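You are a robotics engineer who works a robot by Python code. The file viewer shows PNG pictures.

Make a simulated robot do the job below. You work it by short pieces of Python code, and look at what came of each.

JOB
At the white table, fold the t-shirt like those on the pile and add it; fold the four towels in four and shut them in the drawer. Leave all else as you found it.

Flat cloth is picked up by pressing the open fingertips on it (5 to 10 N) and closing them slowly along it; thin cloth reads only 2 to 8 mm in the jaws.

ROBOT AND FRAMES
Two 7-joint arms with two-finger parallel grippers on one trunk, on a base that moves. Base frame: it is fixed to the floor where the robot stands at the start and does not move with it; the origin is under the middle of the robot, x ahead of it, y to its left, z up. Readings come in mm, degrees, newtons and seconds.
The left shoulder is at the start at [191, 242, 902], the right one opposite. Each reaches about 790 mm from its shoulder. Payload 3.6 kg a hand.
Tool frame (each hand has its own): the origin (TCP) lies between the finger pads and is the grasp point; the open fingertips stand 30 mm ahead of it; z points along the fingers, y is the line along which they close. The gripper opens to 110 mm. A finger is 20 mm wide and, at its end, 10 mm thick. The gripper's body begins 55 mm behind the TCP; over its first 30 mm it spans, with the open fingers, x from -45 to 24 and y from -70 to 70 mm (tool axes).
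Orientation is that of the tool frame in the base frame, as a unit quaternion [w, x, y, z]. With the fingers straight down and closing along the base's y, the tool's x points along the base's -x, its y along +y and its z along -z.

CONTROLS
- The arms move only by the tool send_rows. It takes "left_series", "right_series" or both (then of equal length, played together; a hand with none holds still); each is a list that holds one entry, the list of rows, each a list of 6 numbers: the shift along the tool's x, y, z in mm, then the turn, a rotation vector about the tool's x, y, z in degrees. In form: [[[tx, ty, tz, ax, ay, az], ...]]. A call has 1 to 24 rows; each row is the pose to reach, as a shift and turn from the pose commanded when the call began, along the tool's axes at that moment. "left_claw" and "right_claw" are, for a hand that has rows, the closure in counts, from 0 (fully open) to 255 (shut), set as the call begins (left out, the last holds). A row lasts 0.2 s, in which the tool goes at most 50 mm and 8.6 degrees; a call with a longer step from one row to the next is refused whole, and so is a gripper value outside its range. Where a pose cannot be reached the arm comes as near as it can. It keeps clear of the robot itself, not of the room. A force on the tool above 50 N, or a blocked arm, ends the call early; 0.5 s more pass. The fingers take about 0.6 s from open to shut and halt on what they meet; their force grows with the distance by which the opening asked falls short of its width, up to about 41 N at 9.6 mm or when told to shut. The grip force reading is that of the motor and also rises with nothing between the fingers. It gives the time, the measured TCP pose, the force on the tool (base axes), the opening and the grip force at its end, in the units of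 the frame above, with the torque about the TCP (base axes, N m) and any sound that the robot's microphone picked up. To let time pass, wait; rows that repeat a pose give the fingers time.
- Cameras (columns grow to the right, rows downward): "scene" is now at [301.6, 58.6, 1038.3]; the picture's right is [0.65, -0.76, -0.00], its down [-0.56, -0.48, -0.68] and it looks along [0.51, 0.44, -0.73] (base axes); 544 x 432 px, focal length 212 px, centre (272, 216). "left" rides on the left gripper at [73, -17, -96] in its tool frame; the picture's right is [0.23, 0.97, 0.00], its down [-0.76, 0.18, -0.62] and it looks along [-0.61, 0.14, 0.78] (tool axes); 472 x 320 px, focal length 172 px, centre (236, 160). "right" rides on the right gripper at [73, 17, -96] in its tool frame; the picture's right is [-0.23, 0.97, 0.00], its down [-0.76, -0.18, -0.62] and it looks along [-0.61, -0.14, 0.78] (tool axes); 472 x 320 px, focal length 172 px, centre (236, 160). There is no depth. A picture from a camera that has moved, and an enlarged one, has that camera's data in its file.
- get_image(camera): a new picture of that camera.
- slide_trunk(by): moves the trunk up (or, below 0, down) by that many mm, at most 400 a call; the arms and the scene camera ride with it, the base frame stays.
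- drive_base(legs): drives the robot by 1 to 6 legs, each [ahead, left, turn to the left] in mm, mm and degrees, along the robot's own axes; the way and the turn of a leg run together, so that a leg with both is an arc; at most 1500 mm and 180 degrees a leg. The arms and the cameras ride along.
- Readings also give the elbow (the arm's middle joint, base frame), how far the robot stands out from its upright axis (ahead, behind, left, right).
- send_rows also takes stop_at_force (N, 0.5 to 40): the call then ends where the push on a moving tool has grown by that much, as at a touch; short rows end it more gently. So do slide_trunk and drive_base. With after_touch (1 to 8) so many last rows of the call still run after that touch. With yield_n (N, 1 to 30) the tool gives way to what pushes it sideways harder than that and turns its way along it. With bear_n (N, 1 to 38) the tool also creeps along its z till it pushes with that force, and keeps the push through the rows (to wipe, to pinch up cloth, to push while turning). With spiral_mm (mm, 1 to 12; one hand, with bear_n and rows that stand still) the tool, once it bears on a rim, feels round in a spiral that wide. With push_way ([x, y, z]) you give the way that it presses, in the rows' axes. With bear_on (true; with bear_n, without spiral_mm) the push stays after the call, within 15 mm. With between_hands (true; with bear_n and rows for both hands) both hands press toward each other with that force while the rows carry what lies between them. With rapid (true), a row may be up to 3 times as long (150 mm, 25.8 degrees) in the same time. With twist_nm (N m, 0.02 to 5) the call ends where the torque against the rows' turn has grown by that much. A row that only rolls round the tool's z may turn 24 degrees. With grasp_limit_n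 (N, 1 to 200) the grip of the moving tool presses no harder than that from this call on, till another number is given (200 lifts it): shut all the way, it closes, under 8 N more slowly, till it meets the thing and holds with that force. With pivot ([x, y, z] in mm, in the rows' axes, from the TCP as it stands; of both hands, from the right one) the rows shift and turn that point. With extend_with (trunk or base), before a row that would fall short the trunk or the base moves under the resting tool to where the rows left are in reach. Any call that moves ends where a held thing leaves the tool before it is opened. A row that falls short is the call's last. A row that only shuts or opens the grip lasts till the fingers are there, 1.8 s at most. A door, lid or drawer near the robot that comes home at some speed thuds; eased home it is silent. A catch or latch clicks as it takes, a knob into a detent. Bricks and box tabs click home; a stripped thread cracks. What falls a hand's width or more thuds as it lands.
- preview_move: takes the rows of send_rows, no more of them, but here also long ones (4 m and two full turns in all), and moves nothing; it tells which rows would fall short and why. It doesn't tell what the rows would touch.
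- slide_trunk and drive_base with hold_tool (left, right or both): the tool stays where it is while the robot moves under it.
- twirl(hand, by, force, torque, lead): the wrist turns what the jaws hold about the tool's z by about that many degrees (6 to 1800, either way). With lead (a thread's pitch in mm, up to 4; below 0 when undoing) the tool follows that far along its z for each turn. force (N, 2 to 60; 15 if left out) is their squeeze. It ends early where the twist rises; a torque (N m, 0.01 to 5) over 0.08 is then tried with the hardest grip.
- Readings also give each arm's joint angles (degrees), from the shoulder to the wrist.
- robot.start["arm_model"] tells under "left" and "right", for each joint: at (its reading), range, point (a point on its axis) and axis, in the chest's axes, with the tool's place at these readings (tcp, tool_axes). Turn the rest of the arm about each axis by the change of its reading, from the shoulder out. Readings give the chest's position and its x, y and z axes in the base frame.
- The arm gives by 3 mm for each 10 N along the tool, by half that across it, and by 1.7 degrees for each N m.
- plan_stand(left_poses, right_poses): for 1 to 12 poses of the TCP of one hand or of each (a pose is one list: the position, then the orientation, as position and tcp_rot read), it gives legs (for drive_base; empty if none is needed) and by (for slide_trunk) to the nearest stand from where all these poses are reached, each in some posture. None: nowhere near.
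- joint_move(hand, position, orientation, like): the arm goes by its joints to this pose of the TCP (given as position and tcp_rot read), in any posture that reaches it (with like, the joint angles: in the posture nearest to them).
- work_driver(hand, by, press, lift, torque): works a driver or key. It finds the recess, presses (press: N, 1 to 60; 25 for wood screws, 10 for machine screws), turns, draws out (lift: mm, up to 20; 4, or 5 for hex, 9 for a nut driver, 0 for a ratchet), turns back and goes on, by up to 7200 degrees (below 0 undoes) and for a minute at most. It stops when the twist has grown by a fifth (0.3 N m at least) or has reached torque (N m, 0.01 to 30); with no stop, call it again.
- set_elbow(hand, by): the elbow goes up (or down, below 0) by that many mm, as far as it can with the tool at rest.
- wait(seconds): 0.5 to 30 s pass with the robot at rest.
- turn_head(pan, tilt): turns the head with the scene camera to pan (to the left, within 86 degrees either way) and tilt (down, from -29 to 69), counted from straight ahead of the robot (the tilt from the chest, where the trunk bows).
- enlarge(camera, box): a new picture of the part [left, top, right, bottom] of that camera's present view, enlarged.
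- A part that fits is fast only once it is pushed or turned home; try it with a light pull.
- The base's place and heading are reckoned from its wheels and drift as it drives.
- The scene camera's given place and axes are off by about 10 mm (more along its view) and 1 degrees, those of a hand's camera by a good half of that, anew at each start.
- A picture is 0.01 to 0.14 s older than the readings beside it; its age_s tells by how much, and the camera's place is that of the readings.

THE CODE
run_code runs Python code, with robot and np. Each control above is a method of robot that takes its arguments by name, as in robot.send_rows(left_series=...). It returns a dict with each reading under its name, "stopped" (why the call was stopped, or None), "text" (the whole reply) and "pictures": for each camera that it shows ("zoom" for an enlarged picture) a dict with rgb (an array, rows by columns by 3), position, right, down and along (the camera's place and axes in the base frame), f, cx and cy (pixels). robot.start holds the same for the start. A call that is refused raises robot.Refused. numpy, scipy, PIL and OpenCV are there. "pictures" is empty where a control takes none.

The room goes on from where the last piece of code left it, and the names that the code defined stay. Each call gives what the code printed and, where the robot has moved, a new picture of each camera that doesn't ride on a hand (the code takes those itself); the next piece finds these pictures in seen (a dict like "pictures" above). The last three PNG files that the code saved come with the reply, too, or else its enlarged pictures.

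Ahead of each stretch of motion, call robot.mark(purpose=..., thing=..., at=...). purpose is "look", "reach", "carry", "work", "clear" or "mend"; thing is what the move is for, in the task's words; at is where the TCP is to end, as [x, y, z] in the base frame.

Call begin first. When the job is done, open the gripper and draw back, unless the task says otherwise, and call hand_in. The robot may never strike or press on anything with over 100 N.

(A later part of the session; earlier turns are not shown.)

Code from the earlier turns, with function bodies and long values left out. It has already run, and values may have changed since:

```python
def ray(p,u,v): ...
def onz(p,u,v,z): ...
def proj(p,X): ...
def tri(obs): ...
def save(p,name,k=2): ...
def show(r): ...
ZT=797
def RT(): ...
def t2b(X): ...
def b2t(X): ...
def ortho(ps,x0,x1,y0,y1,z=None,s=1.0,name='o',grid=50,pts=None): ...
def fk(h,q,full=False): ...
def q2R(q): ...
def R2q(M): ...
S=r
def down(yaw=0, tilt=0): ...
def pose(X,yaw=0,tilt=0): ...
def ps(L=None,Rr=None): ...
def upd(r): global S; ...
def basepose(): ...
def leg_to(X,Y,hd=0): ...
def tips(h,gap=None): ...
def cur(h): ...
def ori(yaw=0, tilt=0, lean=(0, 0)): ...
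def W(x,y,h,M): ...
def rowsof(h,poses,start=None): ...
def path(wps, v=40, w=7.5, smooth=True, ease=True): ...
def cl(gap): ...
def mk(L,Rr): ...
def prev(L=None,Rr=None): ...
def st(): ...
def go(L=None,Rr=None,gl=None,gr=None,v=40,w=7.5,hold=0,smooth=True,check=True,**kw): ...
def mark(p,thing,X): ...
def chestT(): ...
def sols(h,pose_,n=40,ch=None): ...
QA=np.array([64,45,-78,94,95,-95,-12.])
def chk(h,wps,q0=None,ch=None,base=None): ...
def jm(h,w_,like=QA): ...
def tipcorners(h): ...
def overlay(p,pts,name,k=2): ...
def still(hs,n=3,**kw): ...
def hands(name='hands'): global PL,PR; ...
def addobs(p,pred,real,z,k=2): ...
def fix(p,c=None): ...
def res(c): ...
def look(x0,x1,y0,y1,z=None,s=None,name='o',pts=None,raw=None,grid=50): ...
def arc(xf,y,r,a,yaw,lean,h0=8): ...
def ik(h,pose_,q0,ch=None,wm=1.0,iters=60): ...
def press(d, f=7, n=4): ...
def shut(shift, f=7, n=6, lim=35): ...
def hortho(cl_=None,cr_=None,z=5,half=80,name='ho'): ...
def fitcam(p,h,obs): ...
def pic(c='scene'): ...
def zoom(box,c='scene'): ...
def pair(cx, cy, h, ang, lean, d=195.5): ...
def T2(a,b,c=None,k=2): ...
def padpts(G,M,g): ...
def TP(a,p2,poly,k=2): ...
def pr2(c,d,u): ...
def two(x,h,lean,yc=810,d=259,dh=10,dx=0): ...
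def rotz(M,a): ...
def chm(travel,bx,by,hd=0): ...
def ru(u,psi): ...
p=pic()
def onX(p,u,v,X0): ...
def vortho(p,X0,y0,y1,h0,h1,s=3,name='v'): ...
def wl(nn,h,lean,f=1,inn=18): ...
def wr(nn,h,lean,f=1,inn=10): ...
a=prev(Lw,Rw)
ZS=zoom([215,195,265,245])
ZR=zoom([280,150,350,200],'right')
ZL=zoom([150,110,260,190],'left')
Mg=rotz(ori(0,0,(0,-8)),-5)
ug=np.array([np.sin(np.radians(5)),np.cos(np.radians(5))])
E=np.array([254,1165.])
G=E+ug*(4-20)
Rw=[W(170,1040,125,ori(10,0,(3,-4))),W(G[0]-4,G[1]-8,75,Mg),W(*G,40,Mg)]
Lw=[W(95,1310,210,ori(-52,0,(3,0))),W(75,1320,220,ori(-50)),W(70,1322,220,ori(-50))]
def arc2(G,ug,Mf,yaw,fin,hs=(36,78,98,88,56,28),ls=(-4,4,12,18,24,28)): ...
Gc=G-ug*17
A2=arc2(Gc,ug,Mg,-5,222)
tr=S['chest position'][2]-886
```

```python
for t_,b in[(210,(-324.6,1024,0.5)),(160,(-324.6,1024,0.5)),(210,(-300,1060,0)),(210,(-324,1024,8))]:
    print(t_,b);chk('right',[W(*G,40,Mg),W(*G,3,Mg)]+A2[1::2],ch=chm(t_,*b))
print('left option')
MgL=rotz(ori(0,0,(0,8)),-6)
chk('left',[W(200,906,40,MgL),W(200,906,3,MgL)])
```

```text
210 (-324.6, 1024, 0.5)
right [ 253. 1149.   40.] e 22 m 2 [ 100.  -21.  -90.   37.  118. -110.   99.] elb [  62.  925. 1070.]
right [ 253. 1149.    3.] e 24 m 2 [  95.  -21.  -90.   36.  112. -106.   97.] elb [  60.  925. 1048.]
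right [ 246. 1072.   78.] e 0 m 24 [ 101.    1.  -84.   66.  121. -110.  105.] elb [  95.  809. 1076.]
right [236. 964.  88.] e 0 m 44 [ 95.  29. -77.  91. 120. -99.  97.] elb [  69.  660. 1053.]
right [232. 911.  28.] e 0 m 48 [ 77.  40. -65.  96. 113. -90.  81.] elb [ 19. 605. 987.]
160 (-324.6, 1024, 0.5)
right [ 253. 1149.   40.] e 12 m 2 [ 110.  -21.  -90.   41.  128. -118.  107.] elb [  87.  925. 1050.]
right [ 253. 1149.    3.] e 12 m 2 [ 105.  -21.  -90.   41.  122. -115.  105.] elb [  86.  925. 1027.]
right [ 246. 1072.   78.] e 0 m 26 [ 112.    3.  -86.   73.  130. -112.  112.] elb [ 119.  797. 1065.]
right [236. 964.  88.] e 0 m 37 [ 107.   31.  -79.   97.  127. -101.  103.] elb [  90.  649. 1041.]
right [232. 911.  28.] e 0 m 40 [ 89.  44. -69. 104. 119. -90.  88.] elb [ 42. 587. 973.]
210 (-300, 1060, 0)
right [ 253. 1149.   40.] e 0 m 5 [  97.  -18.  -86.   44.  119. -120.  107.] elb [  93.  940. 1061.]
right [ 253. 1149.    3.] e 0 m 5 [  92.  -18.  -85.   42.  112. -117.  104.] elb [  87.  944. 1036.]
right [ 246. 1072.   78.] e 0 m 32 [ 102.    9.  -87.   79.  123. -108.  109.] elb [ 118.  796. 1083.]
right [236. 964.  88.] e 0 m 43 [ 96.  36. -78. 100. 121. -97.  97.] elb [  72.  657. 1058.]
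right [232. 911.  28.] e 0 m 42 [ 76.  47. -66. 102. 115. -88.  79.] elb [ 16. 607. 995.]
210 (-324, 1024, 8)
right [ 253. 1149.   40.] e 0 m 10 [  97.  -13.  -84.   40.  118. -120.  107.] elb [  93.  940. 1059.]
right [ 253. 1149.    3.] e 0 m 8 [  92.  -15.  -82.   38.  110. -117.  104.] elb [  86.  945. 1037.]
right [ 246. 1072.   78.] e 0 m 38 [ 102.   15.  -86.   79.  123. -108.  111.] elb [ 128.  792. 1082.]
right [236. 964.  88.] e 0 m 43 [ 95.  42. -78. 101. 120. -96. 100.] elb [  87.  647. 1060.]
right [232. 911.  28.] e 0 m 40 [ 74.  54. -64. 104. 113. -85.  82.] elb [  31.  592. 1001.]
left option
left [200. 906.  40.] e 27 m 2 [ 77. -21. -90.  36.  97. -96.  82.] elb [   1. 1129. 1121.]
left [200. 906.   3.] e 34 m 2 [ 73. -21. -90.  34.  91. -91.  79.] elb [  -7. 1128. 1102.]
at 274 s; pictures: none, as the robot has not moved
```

```python
mark('reach','orange towel: left short edge',(*G,3))
upd(robot.drive_base(legs=[leg_to(-295,1040,14)]));st()
look(60,380,820,1200)
Rw=[W(G[0]-20,G[1]-22,90,Mg),W(*G,42,Mg)]
a=prev(None,Rw+[W(*G,0,Mg)]+A2);assert 'every row' in a['text']
go(None,Rw,gr=40,v=40)
st()
hortho(None,E,z=5,half=90)
p=pic('right');overlay(p,padpts((*G,3),Mg,40),'ov')
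```

```text
left tip [  79.5 1399.6  190.7] z [   9.    2. -100.] y [65. 76.  7.] F [ 0.1 -0.1 -0.3] gap 18.6 gf 0.1 q [  88.   56.  -81.  114.  118. -111.   39.] elb [-169. 1572. 1189.]
right tip [ 113.5 1047.4  120.8] z [ 13.   3. -99.] y [-70.  71.  -7.] F [ 0.   0.  -0.1] gap 17.7 gf 0.1 q [  92.   31. -100.  120.  101.  -98.   92.] elb [ 131.  760. 1186.]
base [-297.1 1039.1   14.8] t 275.7 stopped None
every row is in reach
left tip [  80.1 1400.7  190.1] z [   9.    2. -100.] y [65. 76.  7.] F [-0.  -0.4 -0.1] gap 18.6 gf 0.2 q [  88.   56.  -81.  114.  118. -111.   39.] elb [-168. 1572. 1189.]
right tip [ 253.9 1149.9   42.6] z [ -1. -14. -99.] y [  9.  99. -14.] F [0.3 0.2 0. ] gap 39.8 gf 0.0 q [  84.   -5. -102.   40.  116.  -97.   97.] elb [  99.  952. 1140.]
base [-297.1 1039.2   14.7] t 278.9 stopped None
at 279 s; pictures: scene, o.png, ho.png, ov.png
```

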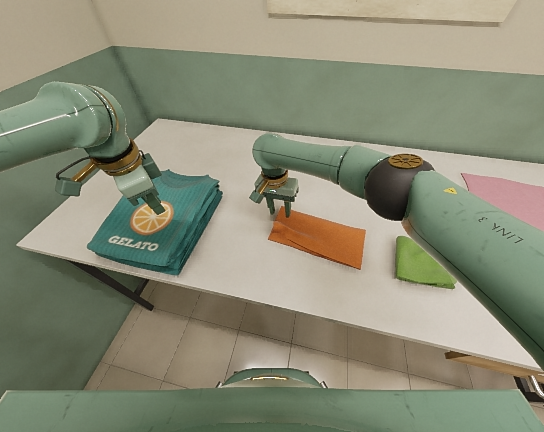

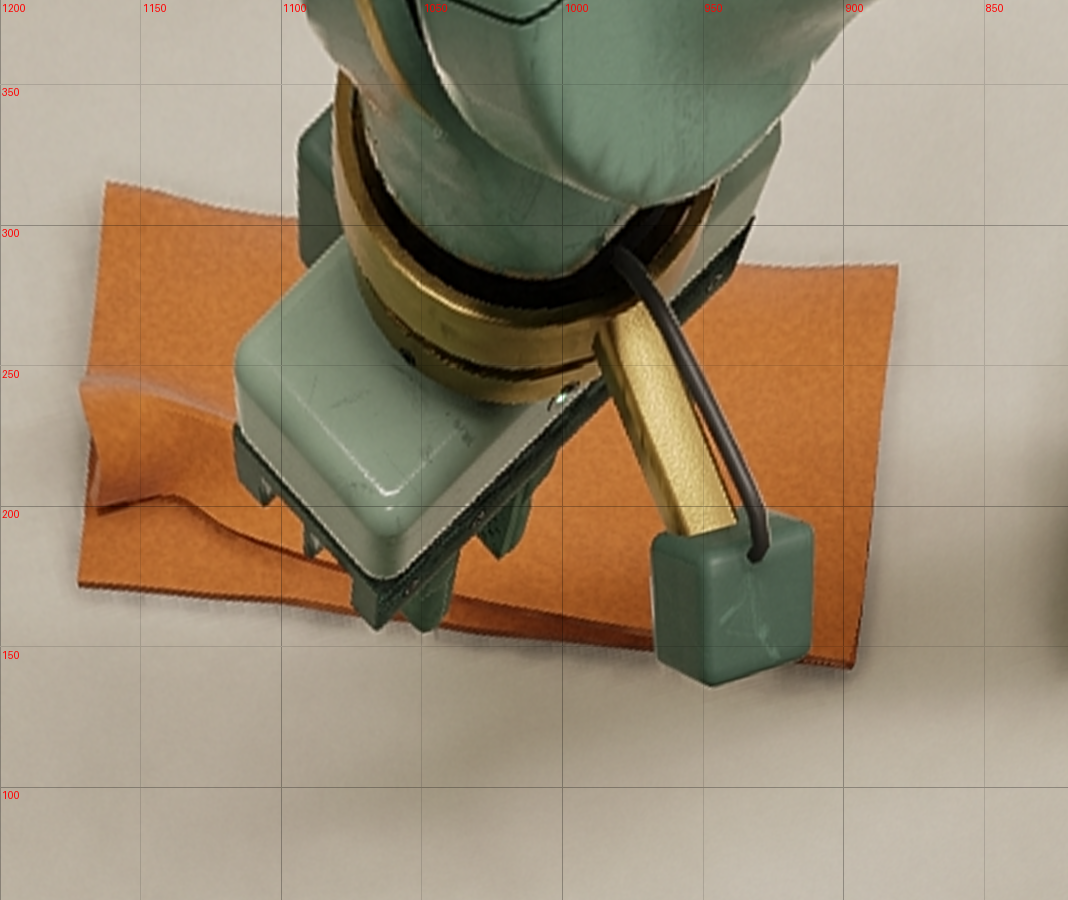

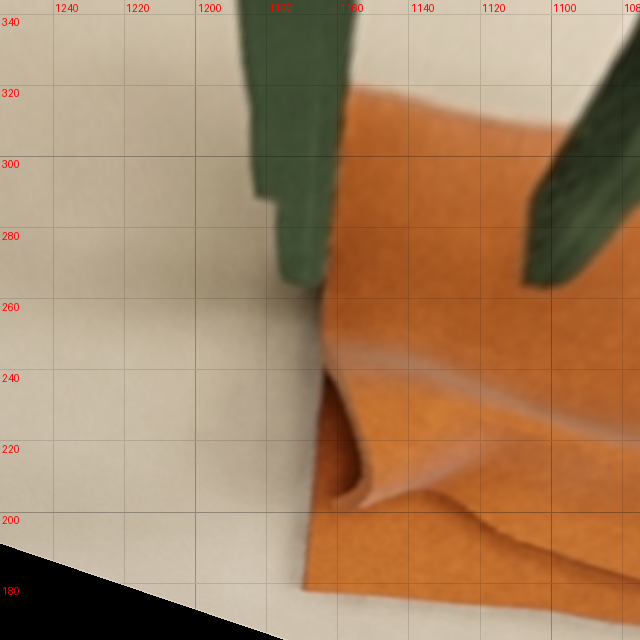

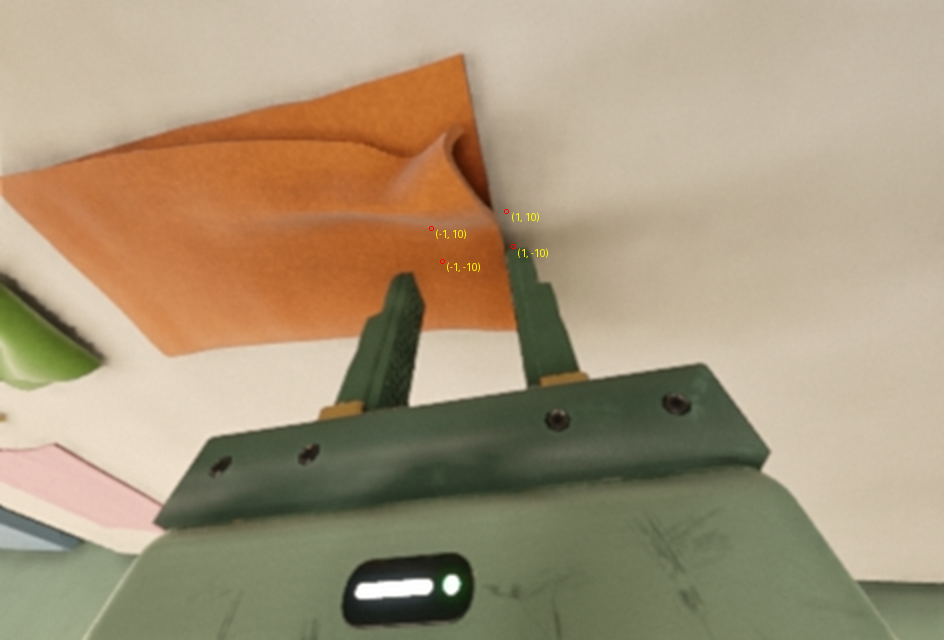

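```python
G=np.array([255,1148.5])
go(None,W(*G,8,Mg),v=30)
press({'right':W(*G,4,Mg)},7,3);print(cur('right')[0]-[0,0,ZT],S['right_wrist_force'])
shut({'right':tuple(-ug*16)},7);st()
Gc=cur('right')[0][:2]
A2=arc2(Gc,ug,Mg,-5.5,222)
if S['right_finger_gap']>4:
    mark('work','orange towel: second fold',A2[-1][0]-[0,0,ZT])
    go(None,A2[:3],v=28);st()
Z=zoom([250,150,400,290]);save(Z,'z',2);hands()
```

```text
[ 255.3 1148.5    5.6] [-0.9, -2.7, 9.3]
left tip [  79.8 1400.4  190.3] z [   9.    2. -100.] y [65. 76.  7.] F [-0.2 -0.  -0.1] gap 18.6 gf 0.1 q [  88.   56.  -81.  114.  118. -111.   39.] elb [-168. 1572. 1189.]
right tip [ 254.  1133.     6.6] z [ -1. -14. -99.] y [  8.  99. -14.] F [-1.1 -1.1  6.3] gap 6.0 gf 36.2 q [  80.   -4. -102.   40.  111.  -93.   94.] elb [  98.  943. 1120.]
base [-297.1 1039.2   14.7] t 282.3 stopped None
left tip [  80.1 1400.7  190.1] z [   9.    2. -100.] y [65. 76.  7.] F [-0.3  0.1 -0.4] gap 18.6 gf 0.0 q [  88.   56.  -81.  114.  118. -111.   39.] elb [-168. 1572. 1189.]
right tip [ 242.3 1016.4   94.7] z [  2.  21. -98.] y [10. 97. 21.] F [-0.4  0.1 -0.4] gap 5.5 gf 33.8 q [ 86.  40. -94.  94. 106. -80.  98.] elb [ 115.  714. 1164.]
base [-297.1 1039.2   14.7] t 284.3 stopped None
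at 285 s; pictures: scene, z.png, hands.png
```

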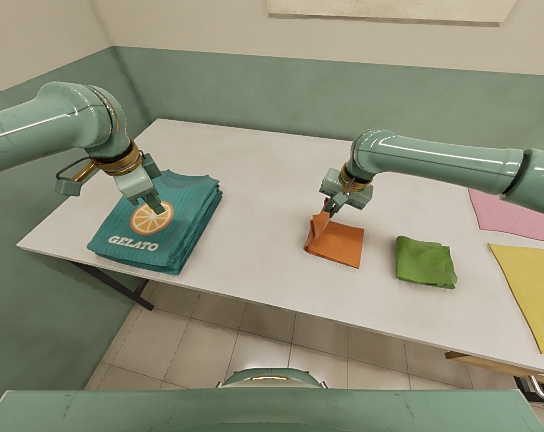

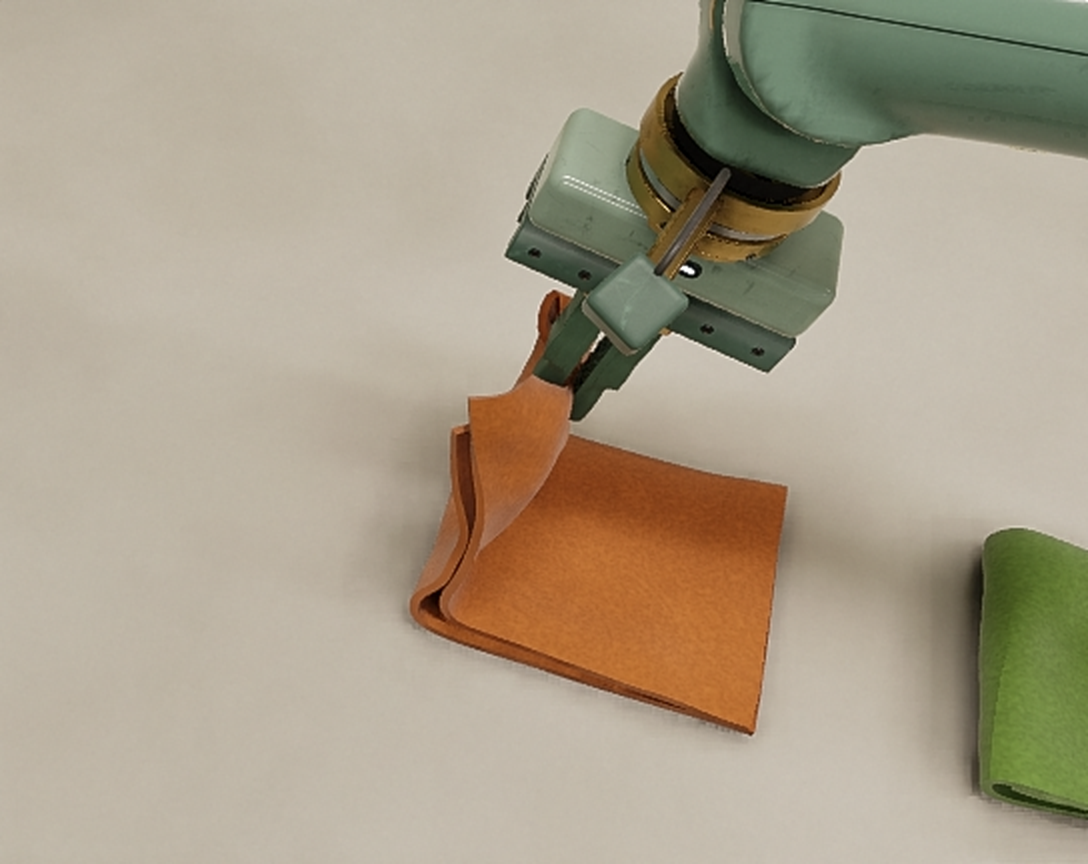

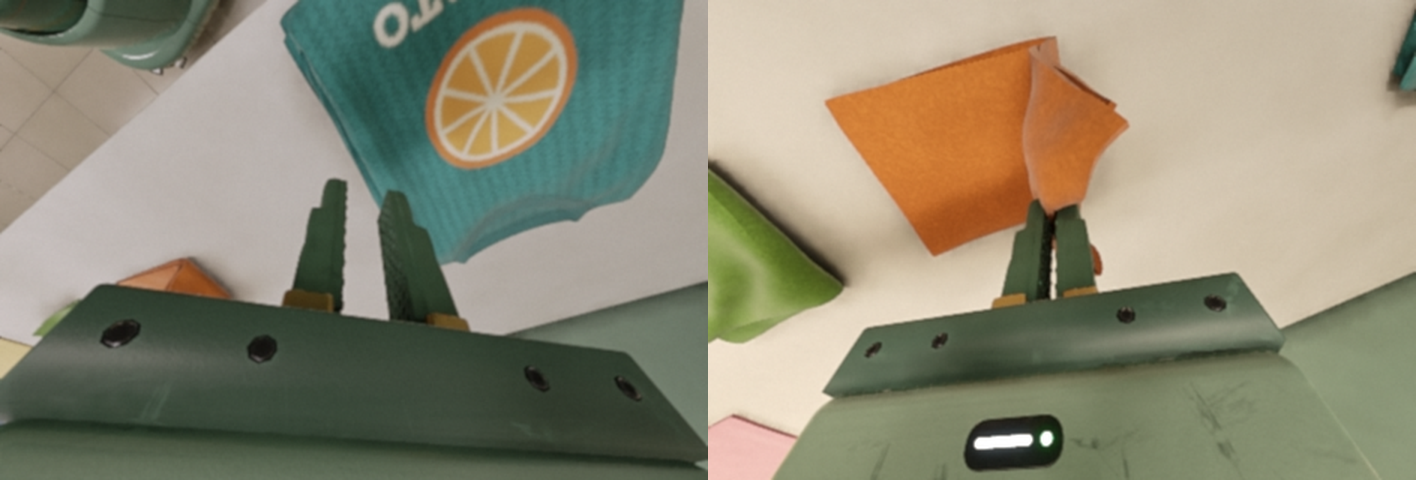

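```python
ZS=zoom([295,190,355,250]);save(ZS,'zs',2)
ZR=zoom([190,20,300,190],'right');save(ZR,'zr',2)
look(100,360,840,1100,name='o')
```

```text
at 285 s; pictures: zs.png, zr.png, o.png
```

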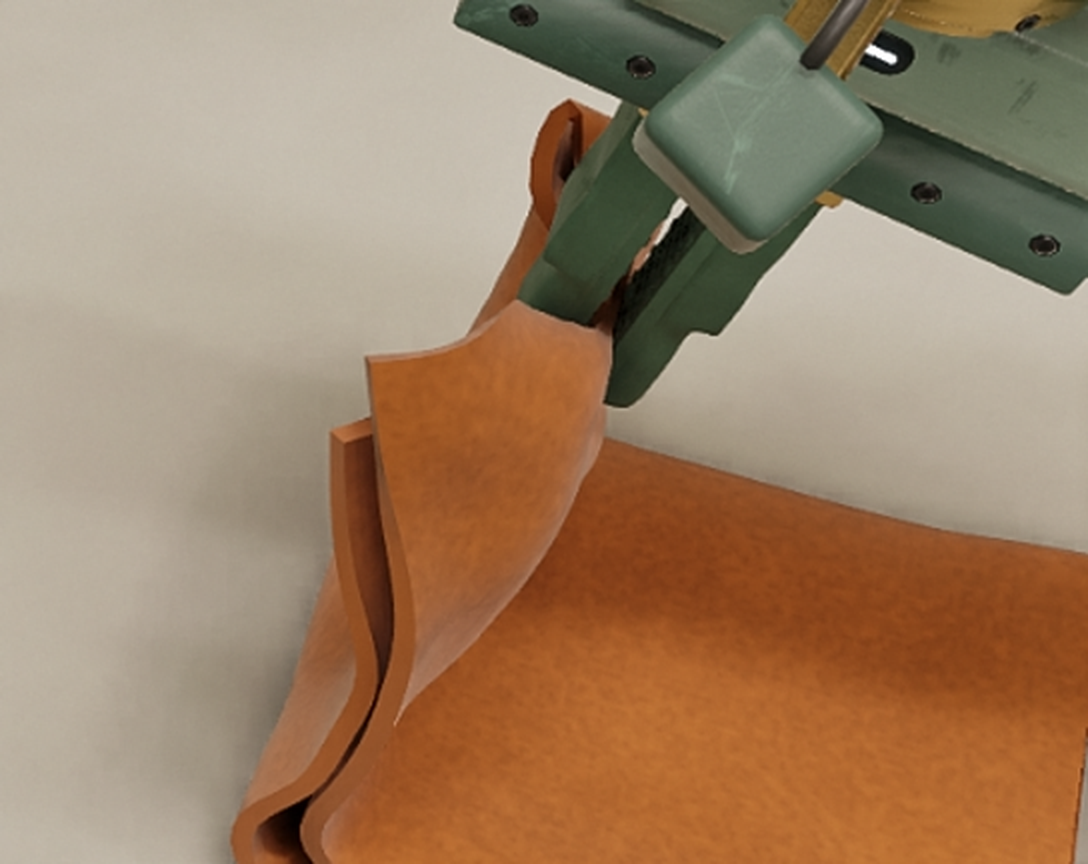

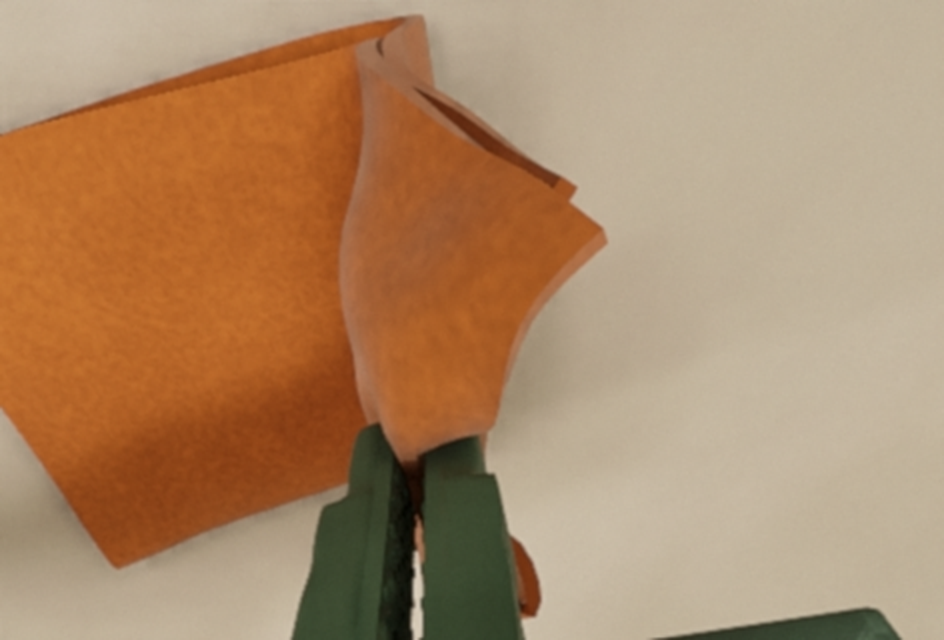

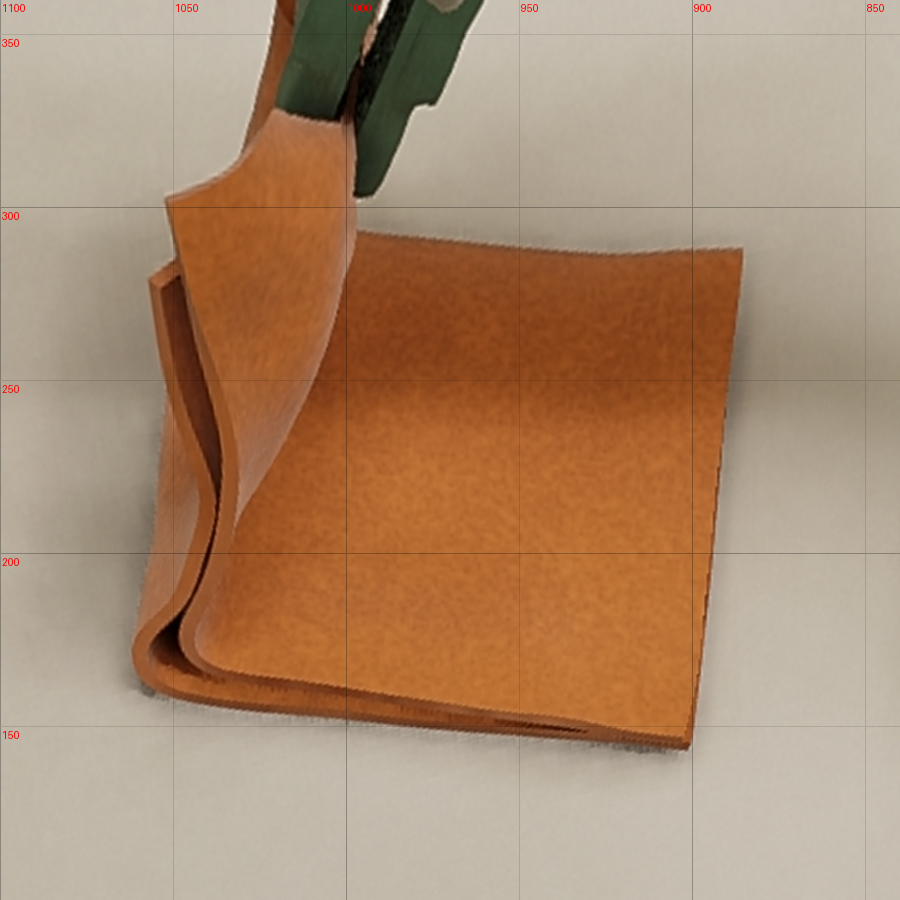

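```python
hortho(None,(210,950),z=5,half=100)
Mf=lambda l:rotz(ori(0,0,(0,l)),-6.3)
Rw=[W(234,964,86,Mf(24)),W(229.5,926,55,Mf(33)),W(228,913,28,Mf(38))]
a=prev(None,Rw);assert 'every row' in a['text']
go(None,Rw,v=28);st()
look(100,360,840,1100,name='o');p=pic('right');save(p,'r')
```

```text
every row is in reach
left tip [  80.1 1400.6  190.2] z [   9.    2. -100.] y [65. 76.  7.] F [ 0.1 -0.1 -0.2] gap 18.6 gf 0.0 q [  88.   56.  -81.  114.  118. -111.   39.] elb [-168. 1572. 1189.]
right tip [229.4 912.6  27.3] z [  6.  61. -79.] y [ 8. 78. 61.] F [-0.  -0.1 -0.1] gap 5.1 gf 32.7 q [ 60.  64. -81.  95. 116. -46.  46.] elb [  24.  598. 1119.]
base [-297.1 1039.2   14.7] t 286.5 stopped None
at 287 s; pictures: scene, ho.png, o.png, r.png
```

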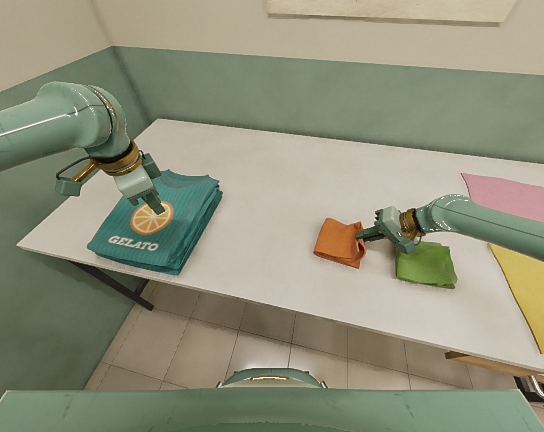

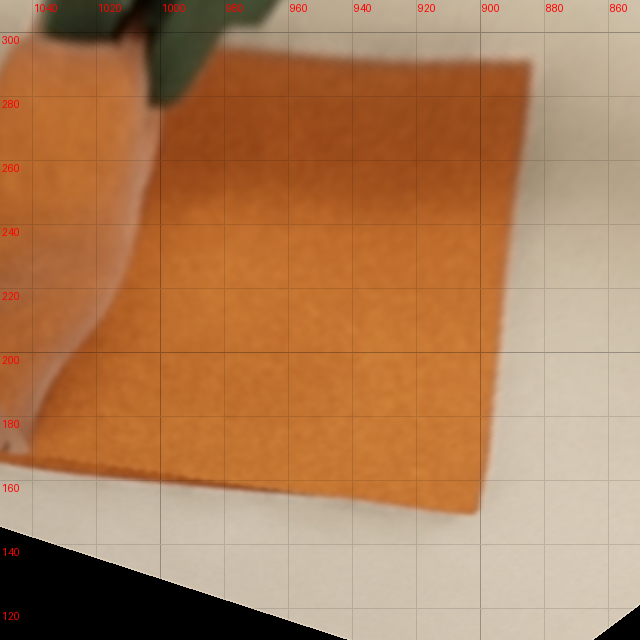

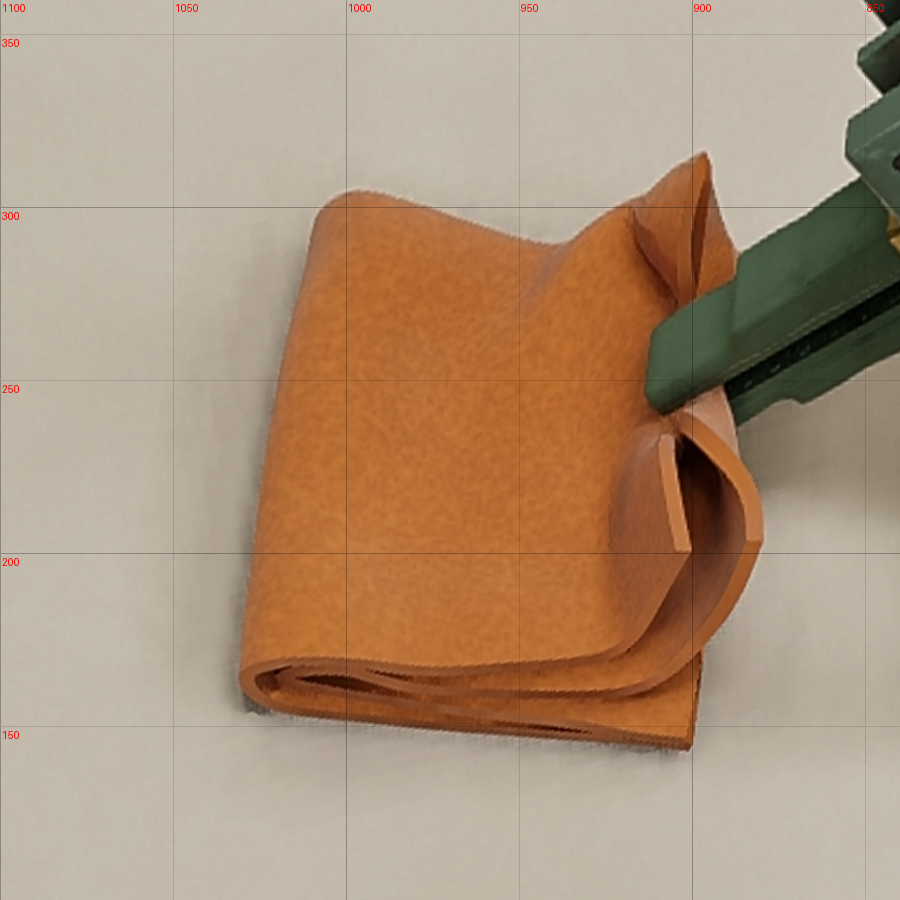

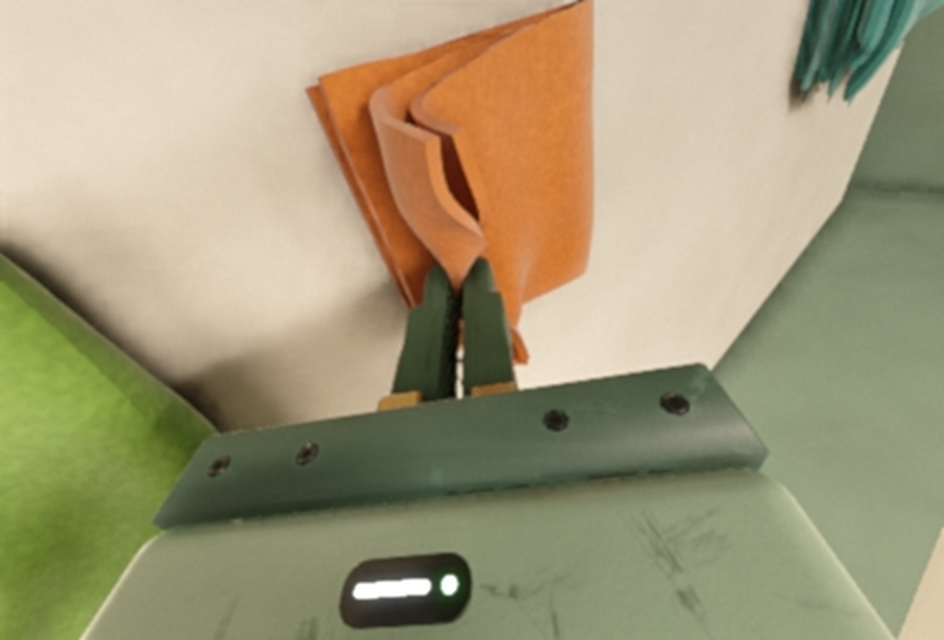

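```python
p0,M0=cur('right')
Rw=[(p0-M0[:,2]*45,M0),W(195,850,130,ori(25,0,(0,18))),W(140,880,190,ori(70,0,(0,0)))]
a=prev(None,Rw);assert 'every row' in a['text']
mark('clear','orange towel',(140,880,190))
still(['right'],2,right_claw=cl(22))
go(None,Rw,v=38);st()
look(100,360,840,1100,name='o',raw='raw');hands()
```

```text
every row is in reach
left tip [  80.2 1400.4  190.1] z [   9.    2. -100.] y [65. 76.  7.] F [ 0.1 -0.2 -0.2] gap 18.6 gf 0.2 q [  88.   56.  -81.  114.  118. -111.   39.] elb [-168. 1572. 1189.]
right tip [140.3 881.  190.3] z [  -0.   -0. -100.] y [-94.  34.  -0.] F [ 0.1 -0.   0.1] gap 22.1 gf 0.1 q [  89.   64.  -83.  127.  124. -113.   45.] elb [  52.  605. 1198.]
base [-297.1 1039.2   14.7] t 290.6 stopped None
at 291 s; pictures: scene, o.png, raw.png, hands.png
```

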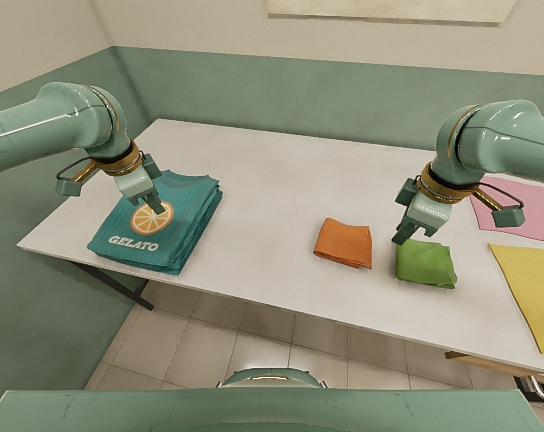

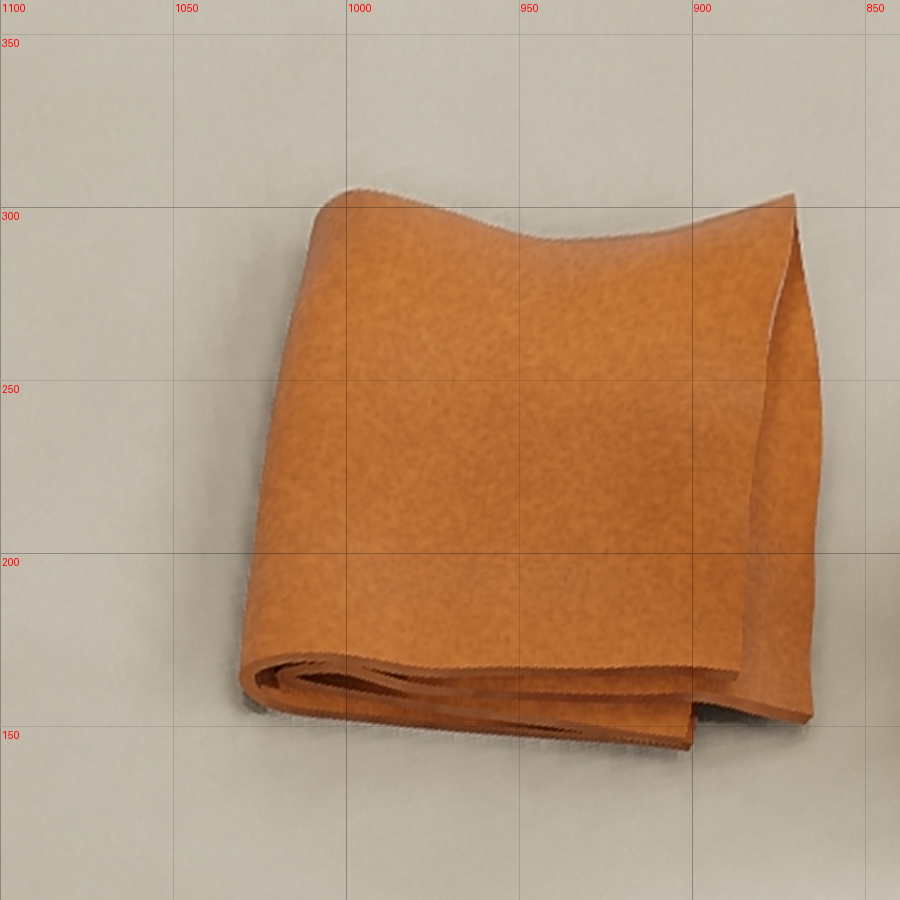

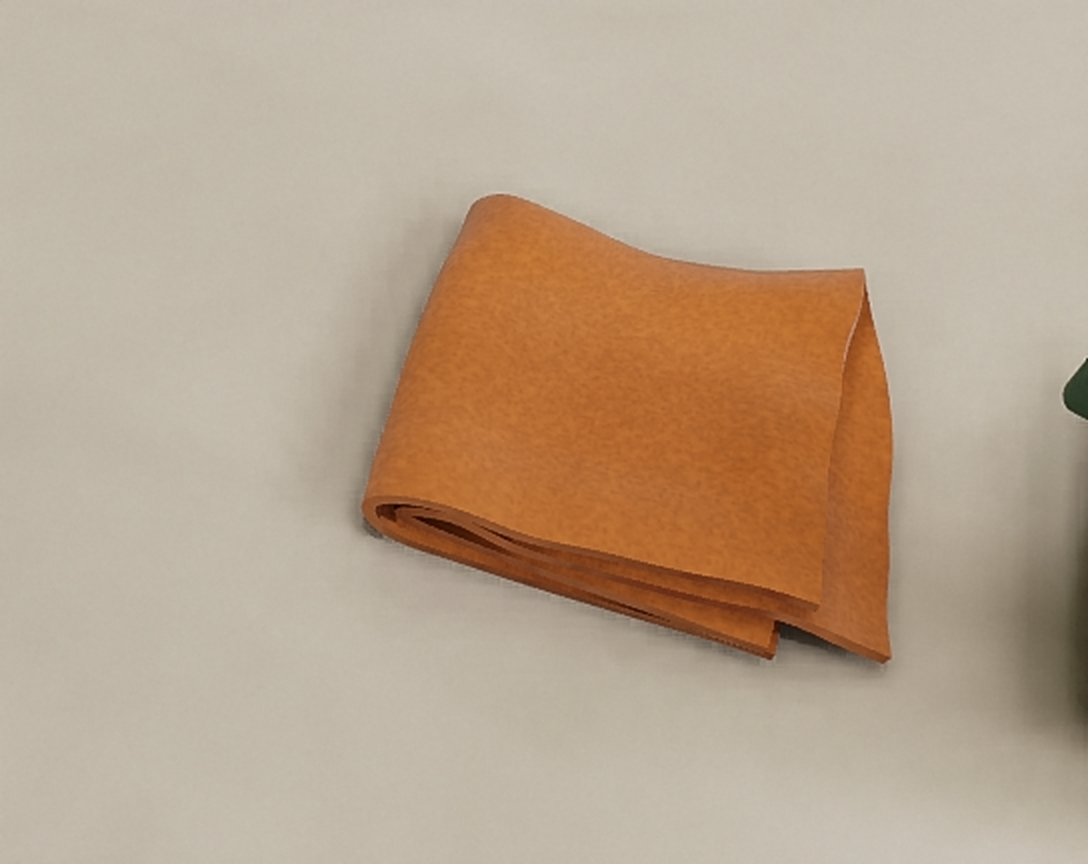

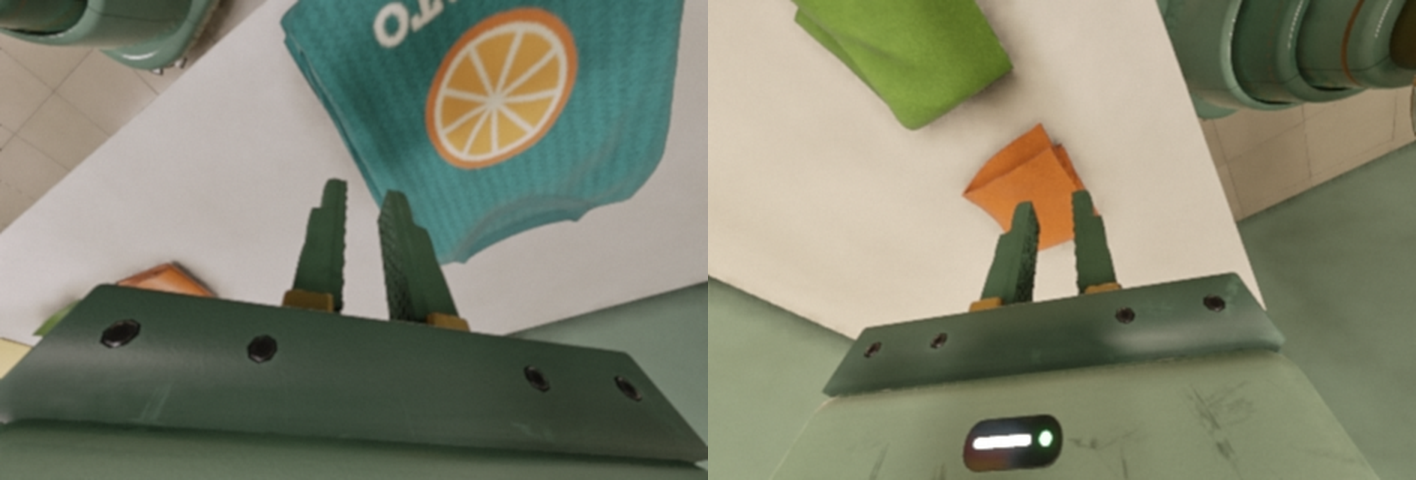

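```python
def mins(h,wps,ch,q0=QA):
    q=np.array(q0,float);o=[]
    for w_ in wps:
        q,e,el,m=ik(h,w_,q,ch);o.append(f'{round(m)}'+(f'(e{round(e)})' if e>1.5 else ''))
    return ' '.join(o)
yc=372
Y1=[two(*a,yc=yc,d=250,dh=0) for a in[(308,3,-5),(292,3,-5),(270,45,3),(228,88,12),(175,110,22),(120,85,32),(88,48,40),(76,25,44)]]
Mg0=ori(0,0,(0,-8));Y2=[W(100,499,3,Mg0)]+arc2(np.array([100,483.]),np.array([0,1.]),Mg0,0,215)[1::2]
P1=[two(*a,yc=yc,d=250,dh=0) for a in[(372,3,5),(388,3,5),(360,110,0),(290,220,0),(210,290,0),(300,240,7),(385,140,14),(290,82,38),(250,25,54)]]
P2=[W(280,499,3,Mg0)]+arc2(np.array([280,483.]),np.array([0,1.]),Mg0,0,215)[1::2]
for t_ in(330,250,180):
  for bx in(-340,-300,-245):
    ch=chm(t_,bx,420,0)
    print(t_,bx,'| Y1 L',mins('left',[a[0] for a in Y1],ch),'R',mins('right',[a[1] for a in Y1],ch),'| Y2',mins('right',Y2,ch))
    if bx>-310:print('        | P1 L',mins('left',[a[0] for a in P1],ch),'R',mins('right',[a[1] for a in P1],ch),'| P2',mins('right',P2,ch))
```

```text
330 -340 | Y1 L 9(e39) 9(e28) 26 41 40 25 22 23 R 9(e26) 9(e15) 41 55 33 17 14 16 | Y2 12 37 36 42
330 -300 | Y1 L 9(e12) 11 33 45 31 18 16 19 R 20 33 48 46 24 10 8 10 | Y2 15 38 27 33
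        | P1 L 9(e30) 9(e41) 9(e16) 33 24 36 20 45 44 R 9(e16) 9(e28) 10(e3) 2(e51) 2(e105) 2(e62) 2(e19) 2(e142) 2(e175) | P2 2(e41) 20 44 46
330 -245 | Y1 L 29 32 42 40 20 10 10 13 R 43 46 55 33 13 2(e6) 2(e4) 5 | Y2 16 32 16 22
        | P1 L 22 10(e3) 28 36 23 41 35 38 36 R 37 32 43 36 23 41 49 31 29 | P2 2(e12) 29 53 57
250 -340 | Y1 L 10(e5) 21 36 45 31 14 8 9 R 31 37 50 46 23 6 2(e12) 2(e12) | Y2 16 38 26 28
250 -300 | Y1 L 29 32 41 42 22 7 3 4 R 43 46 54 35 14 2(e17) 2(e41) 2(e37) | Y2 16 33 17 19
        | P1 L 20 9(e6) 22 25 10 31 30 38 29 R 36 30 38 24 9 30 44 30 22 | P2 2(e12) 28 46 50
250 -245 | Y1 L 39 41 47 30 12 2(e12) 2(e20) 2(e12) R 51 51 42 22 3 2(e56) 2(e72) 2(e60) | Y2 15 22 5 8
        | P1 L 34 31 36 22 9 28 40 26 20 R 48 45 42 22 7 27 54 18 12 | P2 9 34 47 49
180 -340 | Y1 L 28 32 41 46 25 8 2(e10) 2(e15) R 43 42 43 38 18 2(e14) 2(e54) 2(e64) | Y2 16 35 19 17
180 -300 | Y1 L 36 39 43 36 17 2(e4) 2(e30) 2(e32) R 40 40 42 29 9 2(e42) 2(e80) 2(e87) | Y2 16 27 10 9
        | P1 L 31 28 30 12 2(e12) 18 34 29 17 R 46 42 33 11 2(e15) 18 47 22 9 | P2 6 31 36 41
180 -245 | Y1 L 40 39 40 24 7 2(e31) 2(e49) 2(e47) R 39 39 33 16 2(e13) 2(e78) 2(e110) 2(e107) | Y2 13 18 2(e9) 2(e16)
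        | P1 L 40 38 30 10 2(e18) 15 42 18 8 R 53 52 29 9 2(e23) 14 43 10 2(e15) | P2 13 35 37 38
at 291 s; pictures: none, as the robot has not moved
```

```python
mark('reach','yellow towel',(300,247,3))
upd(robot.drive_base(legs=[leg_to(-280,420,0)]));st()
look(-100,700,120,640,raw='raw')
```

```text
left tip [175.3 672.6 190. ] z [   9.   -0. -100.] y [82. 57.  7.] F [-0.2  0.  -0.3] gap 18.6 gf 0.2 q [  88.   56.  -81.  114.  118. -111.   39.] elb [ -21.  902. 1190.]
right tip [100.1 155.3 190. ] z [  -0.   -0. -100.] y [-82.  57.   0.] F [0.2 0.3 0. ] gap 22.1 gf 0.0 q [  89.   64.  -83.  127.  124. -113.   45.] elb [ -57.  -89. 1198.]
base [-281.2  420.2   -0.2] t 294.8 stopped None
at 295 s; pictures: scene, o.png, raw.png
```

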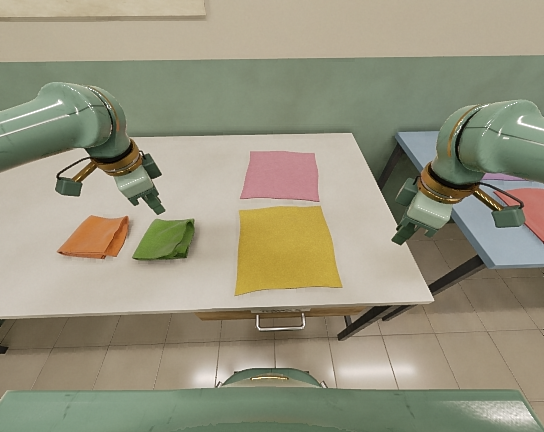

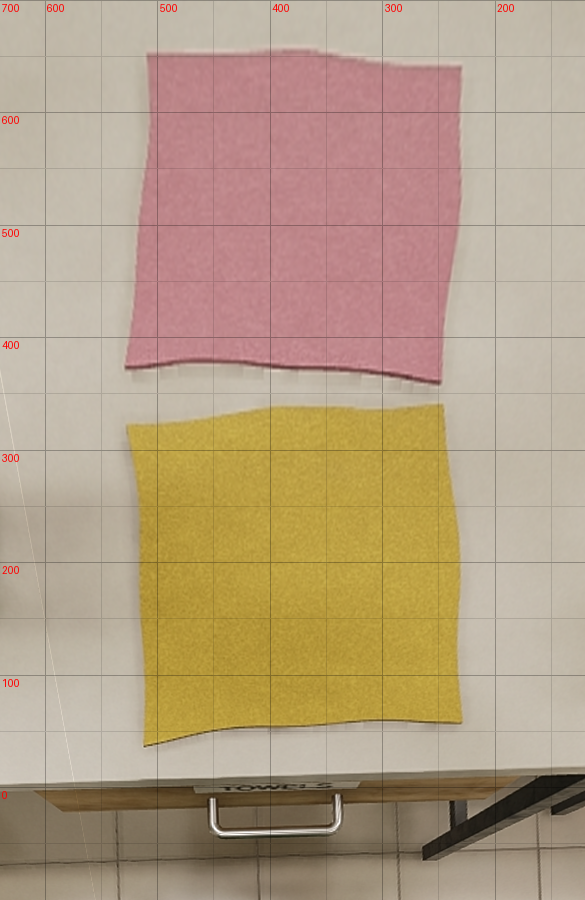

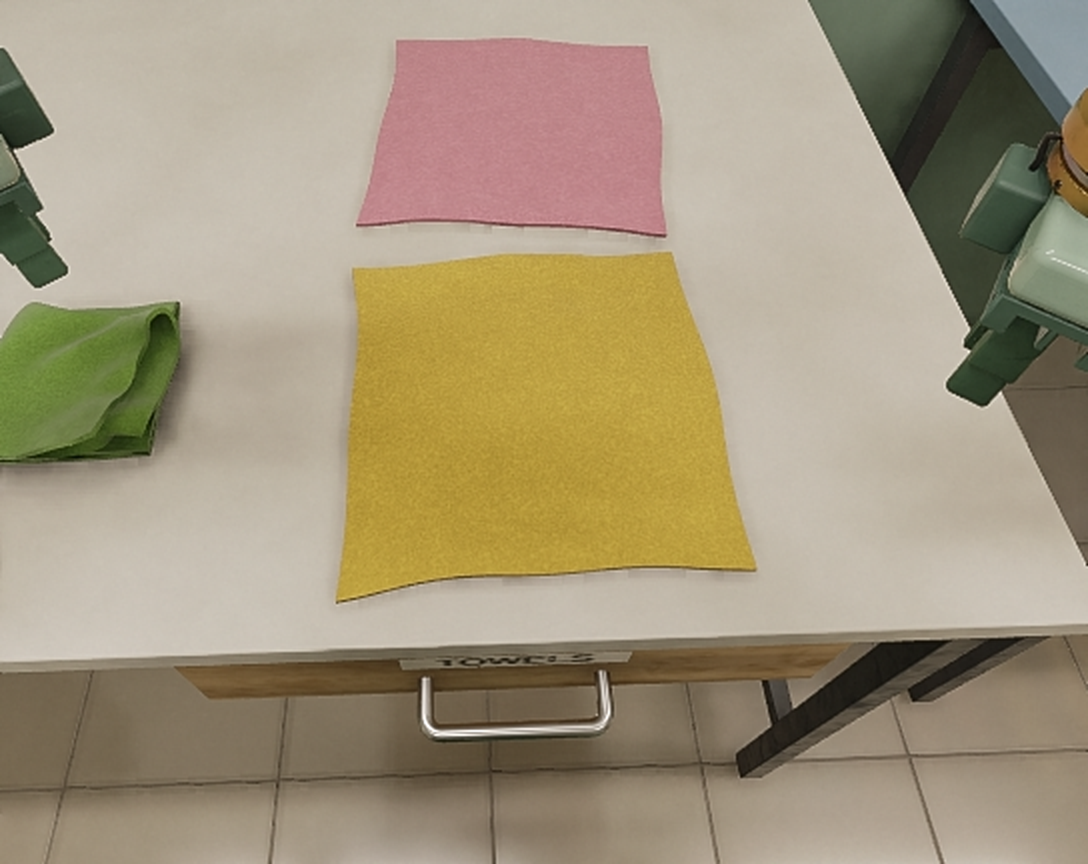

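```python
look(280,420,210,570,name='o')
nY=np.array([0.998,0.055]);EL=np.array([323.5,508]);ER=np.array([339,265.])
ML=rotz(ori(-90,0,(-5,0)),3);MR=rotz(ori(90,0,(-5,0)),3)
GL=EL-12.5*nY;GR=ER-12.5*nY
Lw=[W(275,545,120,rotz(ori(-80,0,(0,0)),0)),W(*GL,42,ML)];Rw=[W(265,235,120,ori(82,0,(-2,0))),W(*GR,42,MR)]
a=prev(Lw+[W(*GL,0,ML)],Rw+[W(*GR,0,MR)]);assert 'every row' in a['text']
mark('reach','yellow towel: far corners',(*GR,3))
go(Lw,Rw,gl=32,gr=32,v=42);st()
hortho(EL,ER,z=2,half=60)
```

```text
right hand would fall short: row 3 (row 3: the arm is stretched; short by 6.0 mm and 0.0 degrees; the last pose is in reach with the trunk moved by -100.0 mm; with extend_with the robot looks for a place from which the rows are in reach)
Traceback (most recent call last):
  File "code112", line 6, in <module>
    a=prev(Lw+[W(*GL,0,ML)],Rw+[W(*GR,0,MR)]);assert 'every row' in a['text']
                                                     ^^^^^^^^^^^^^^^^^^^^^^^^
AssertionError
at 295 s; pictures: scene, o.png
```

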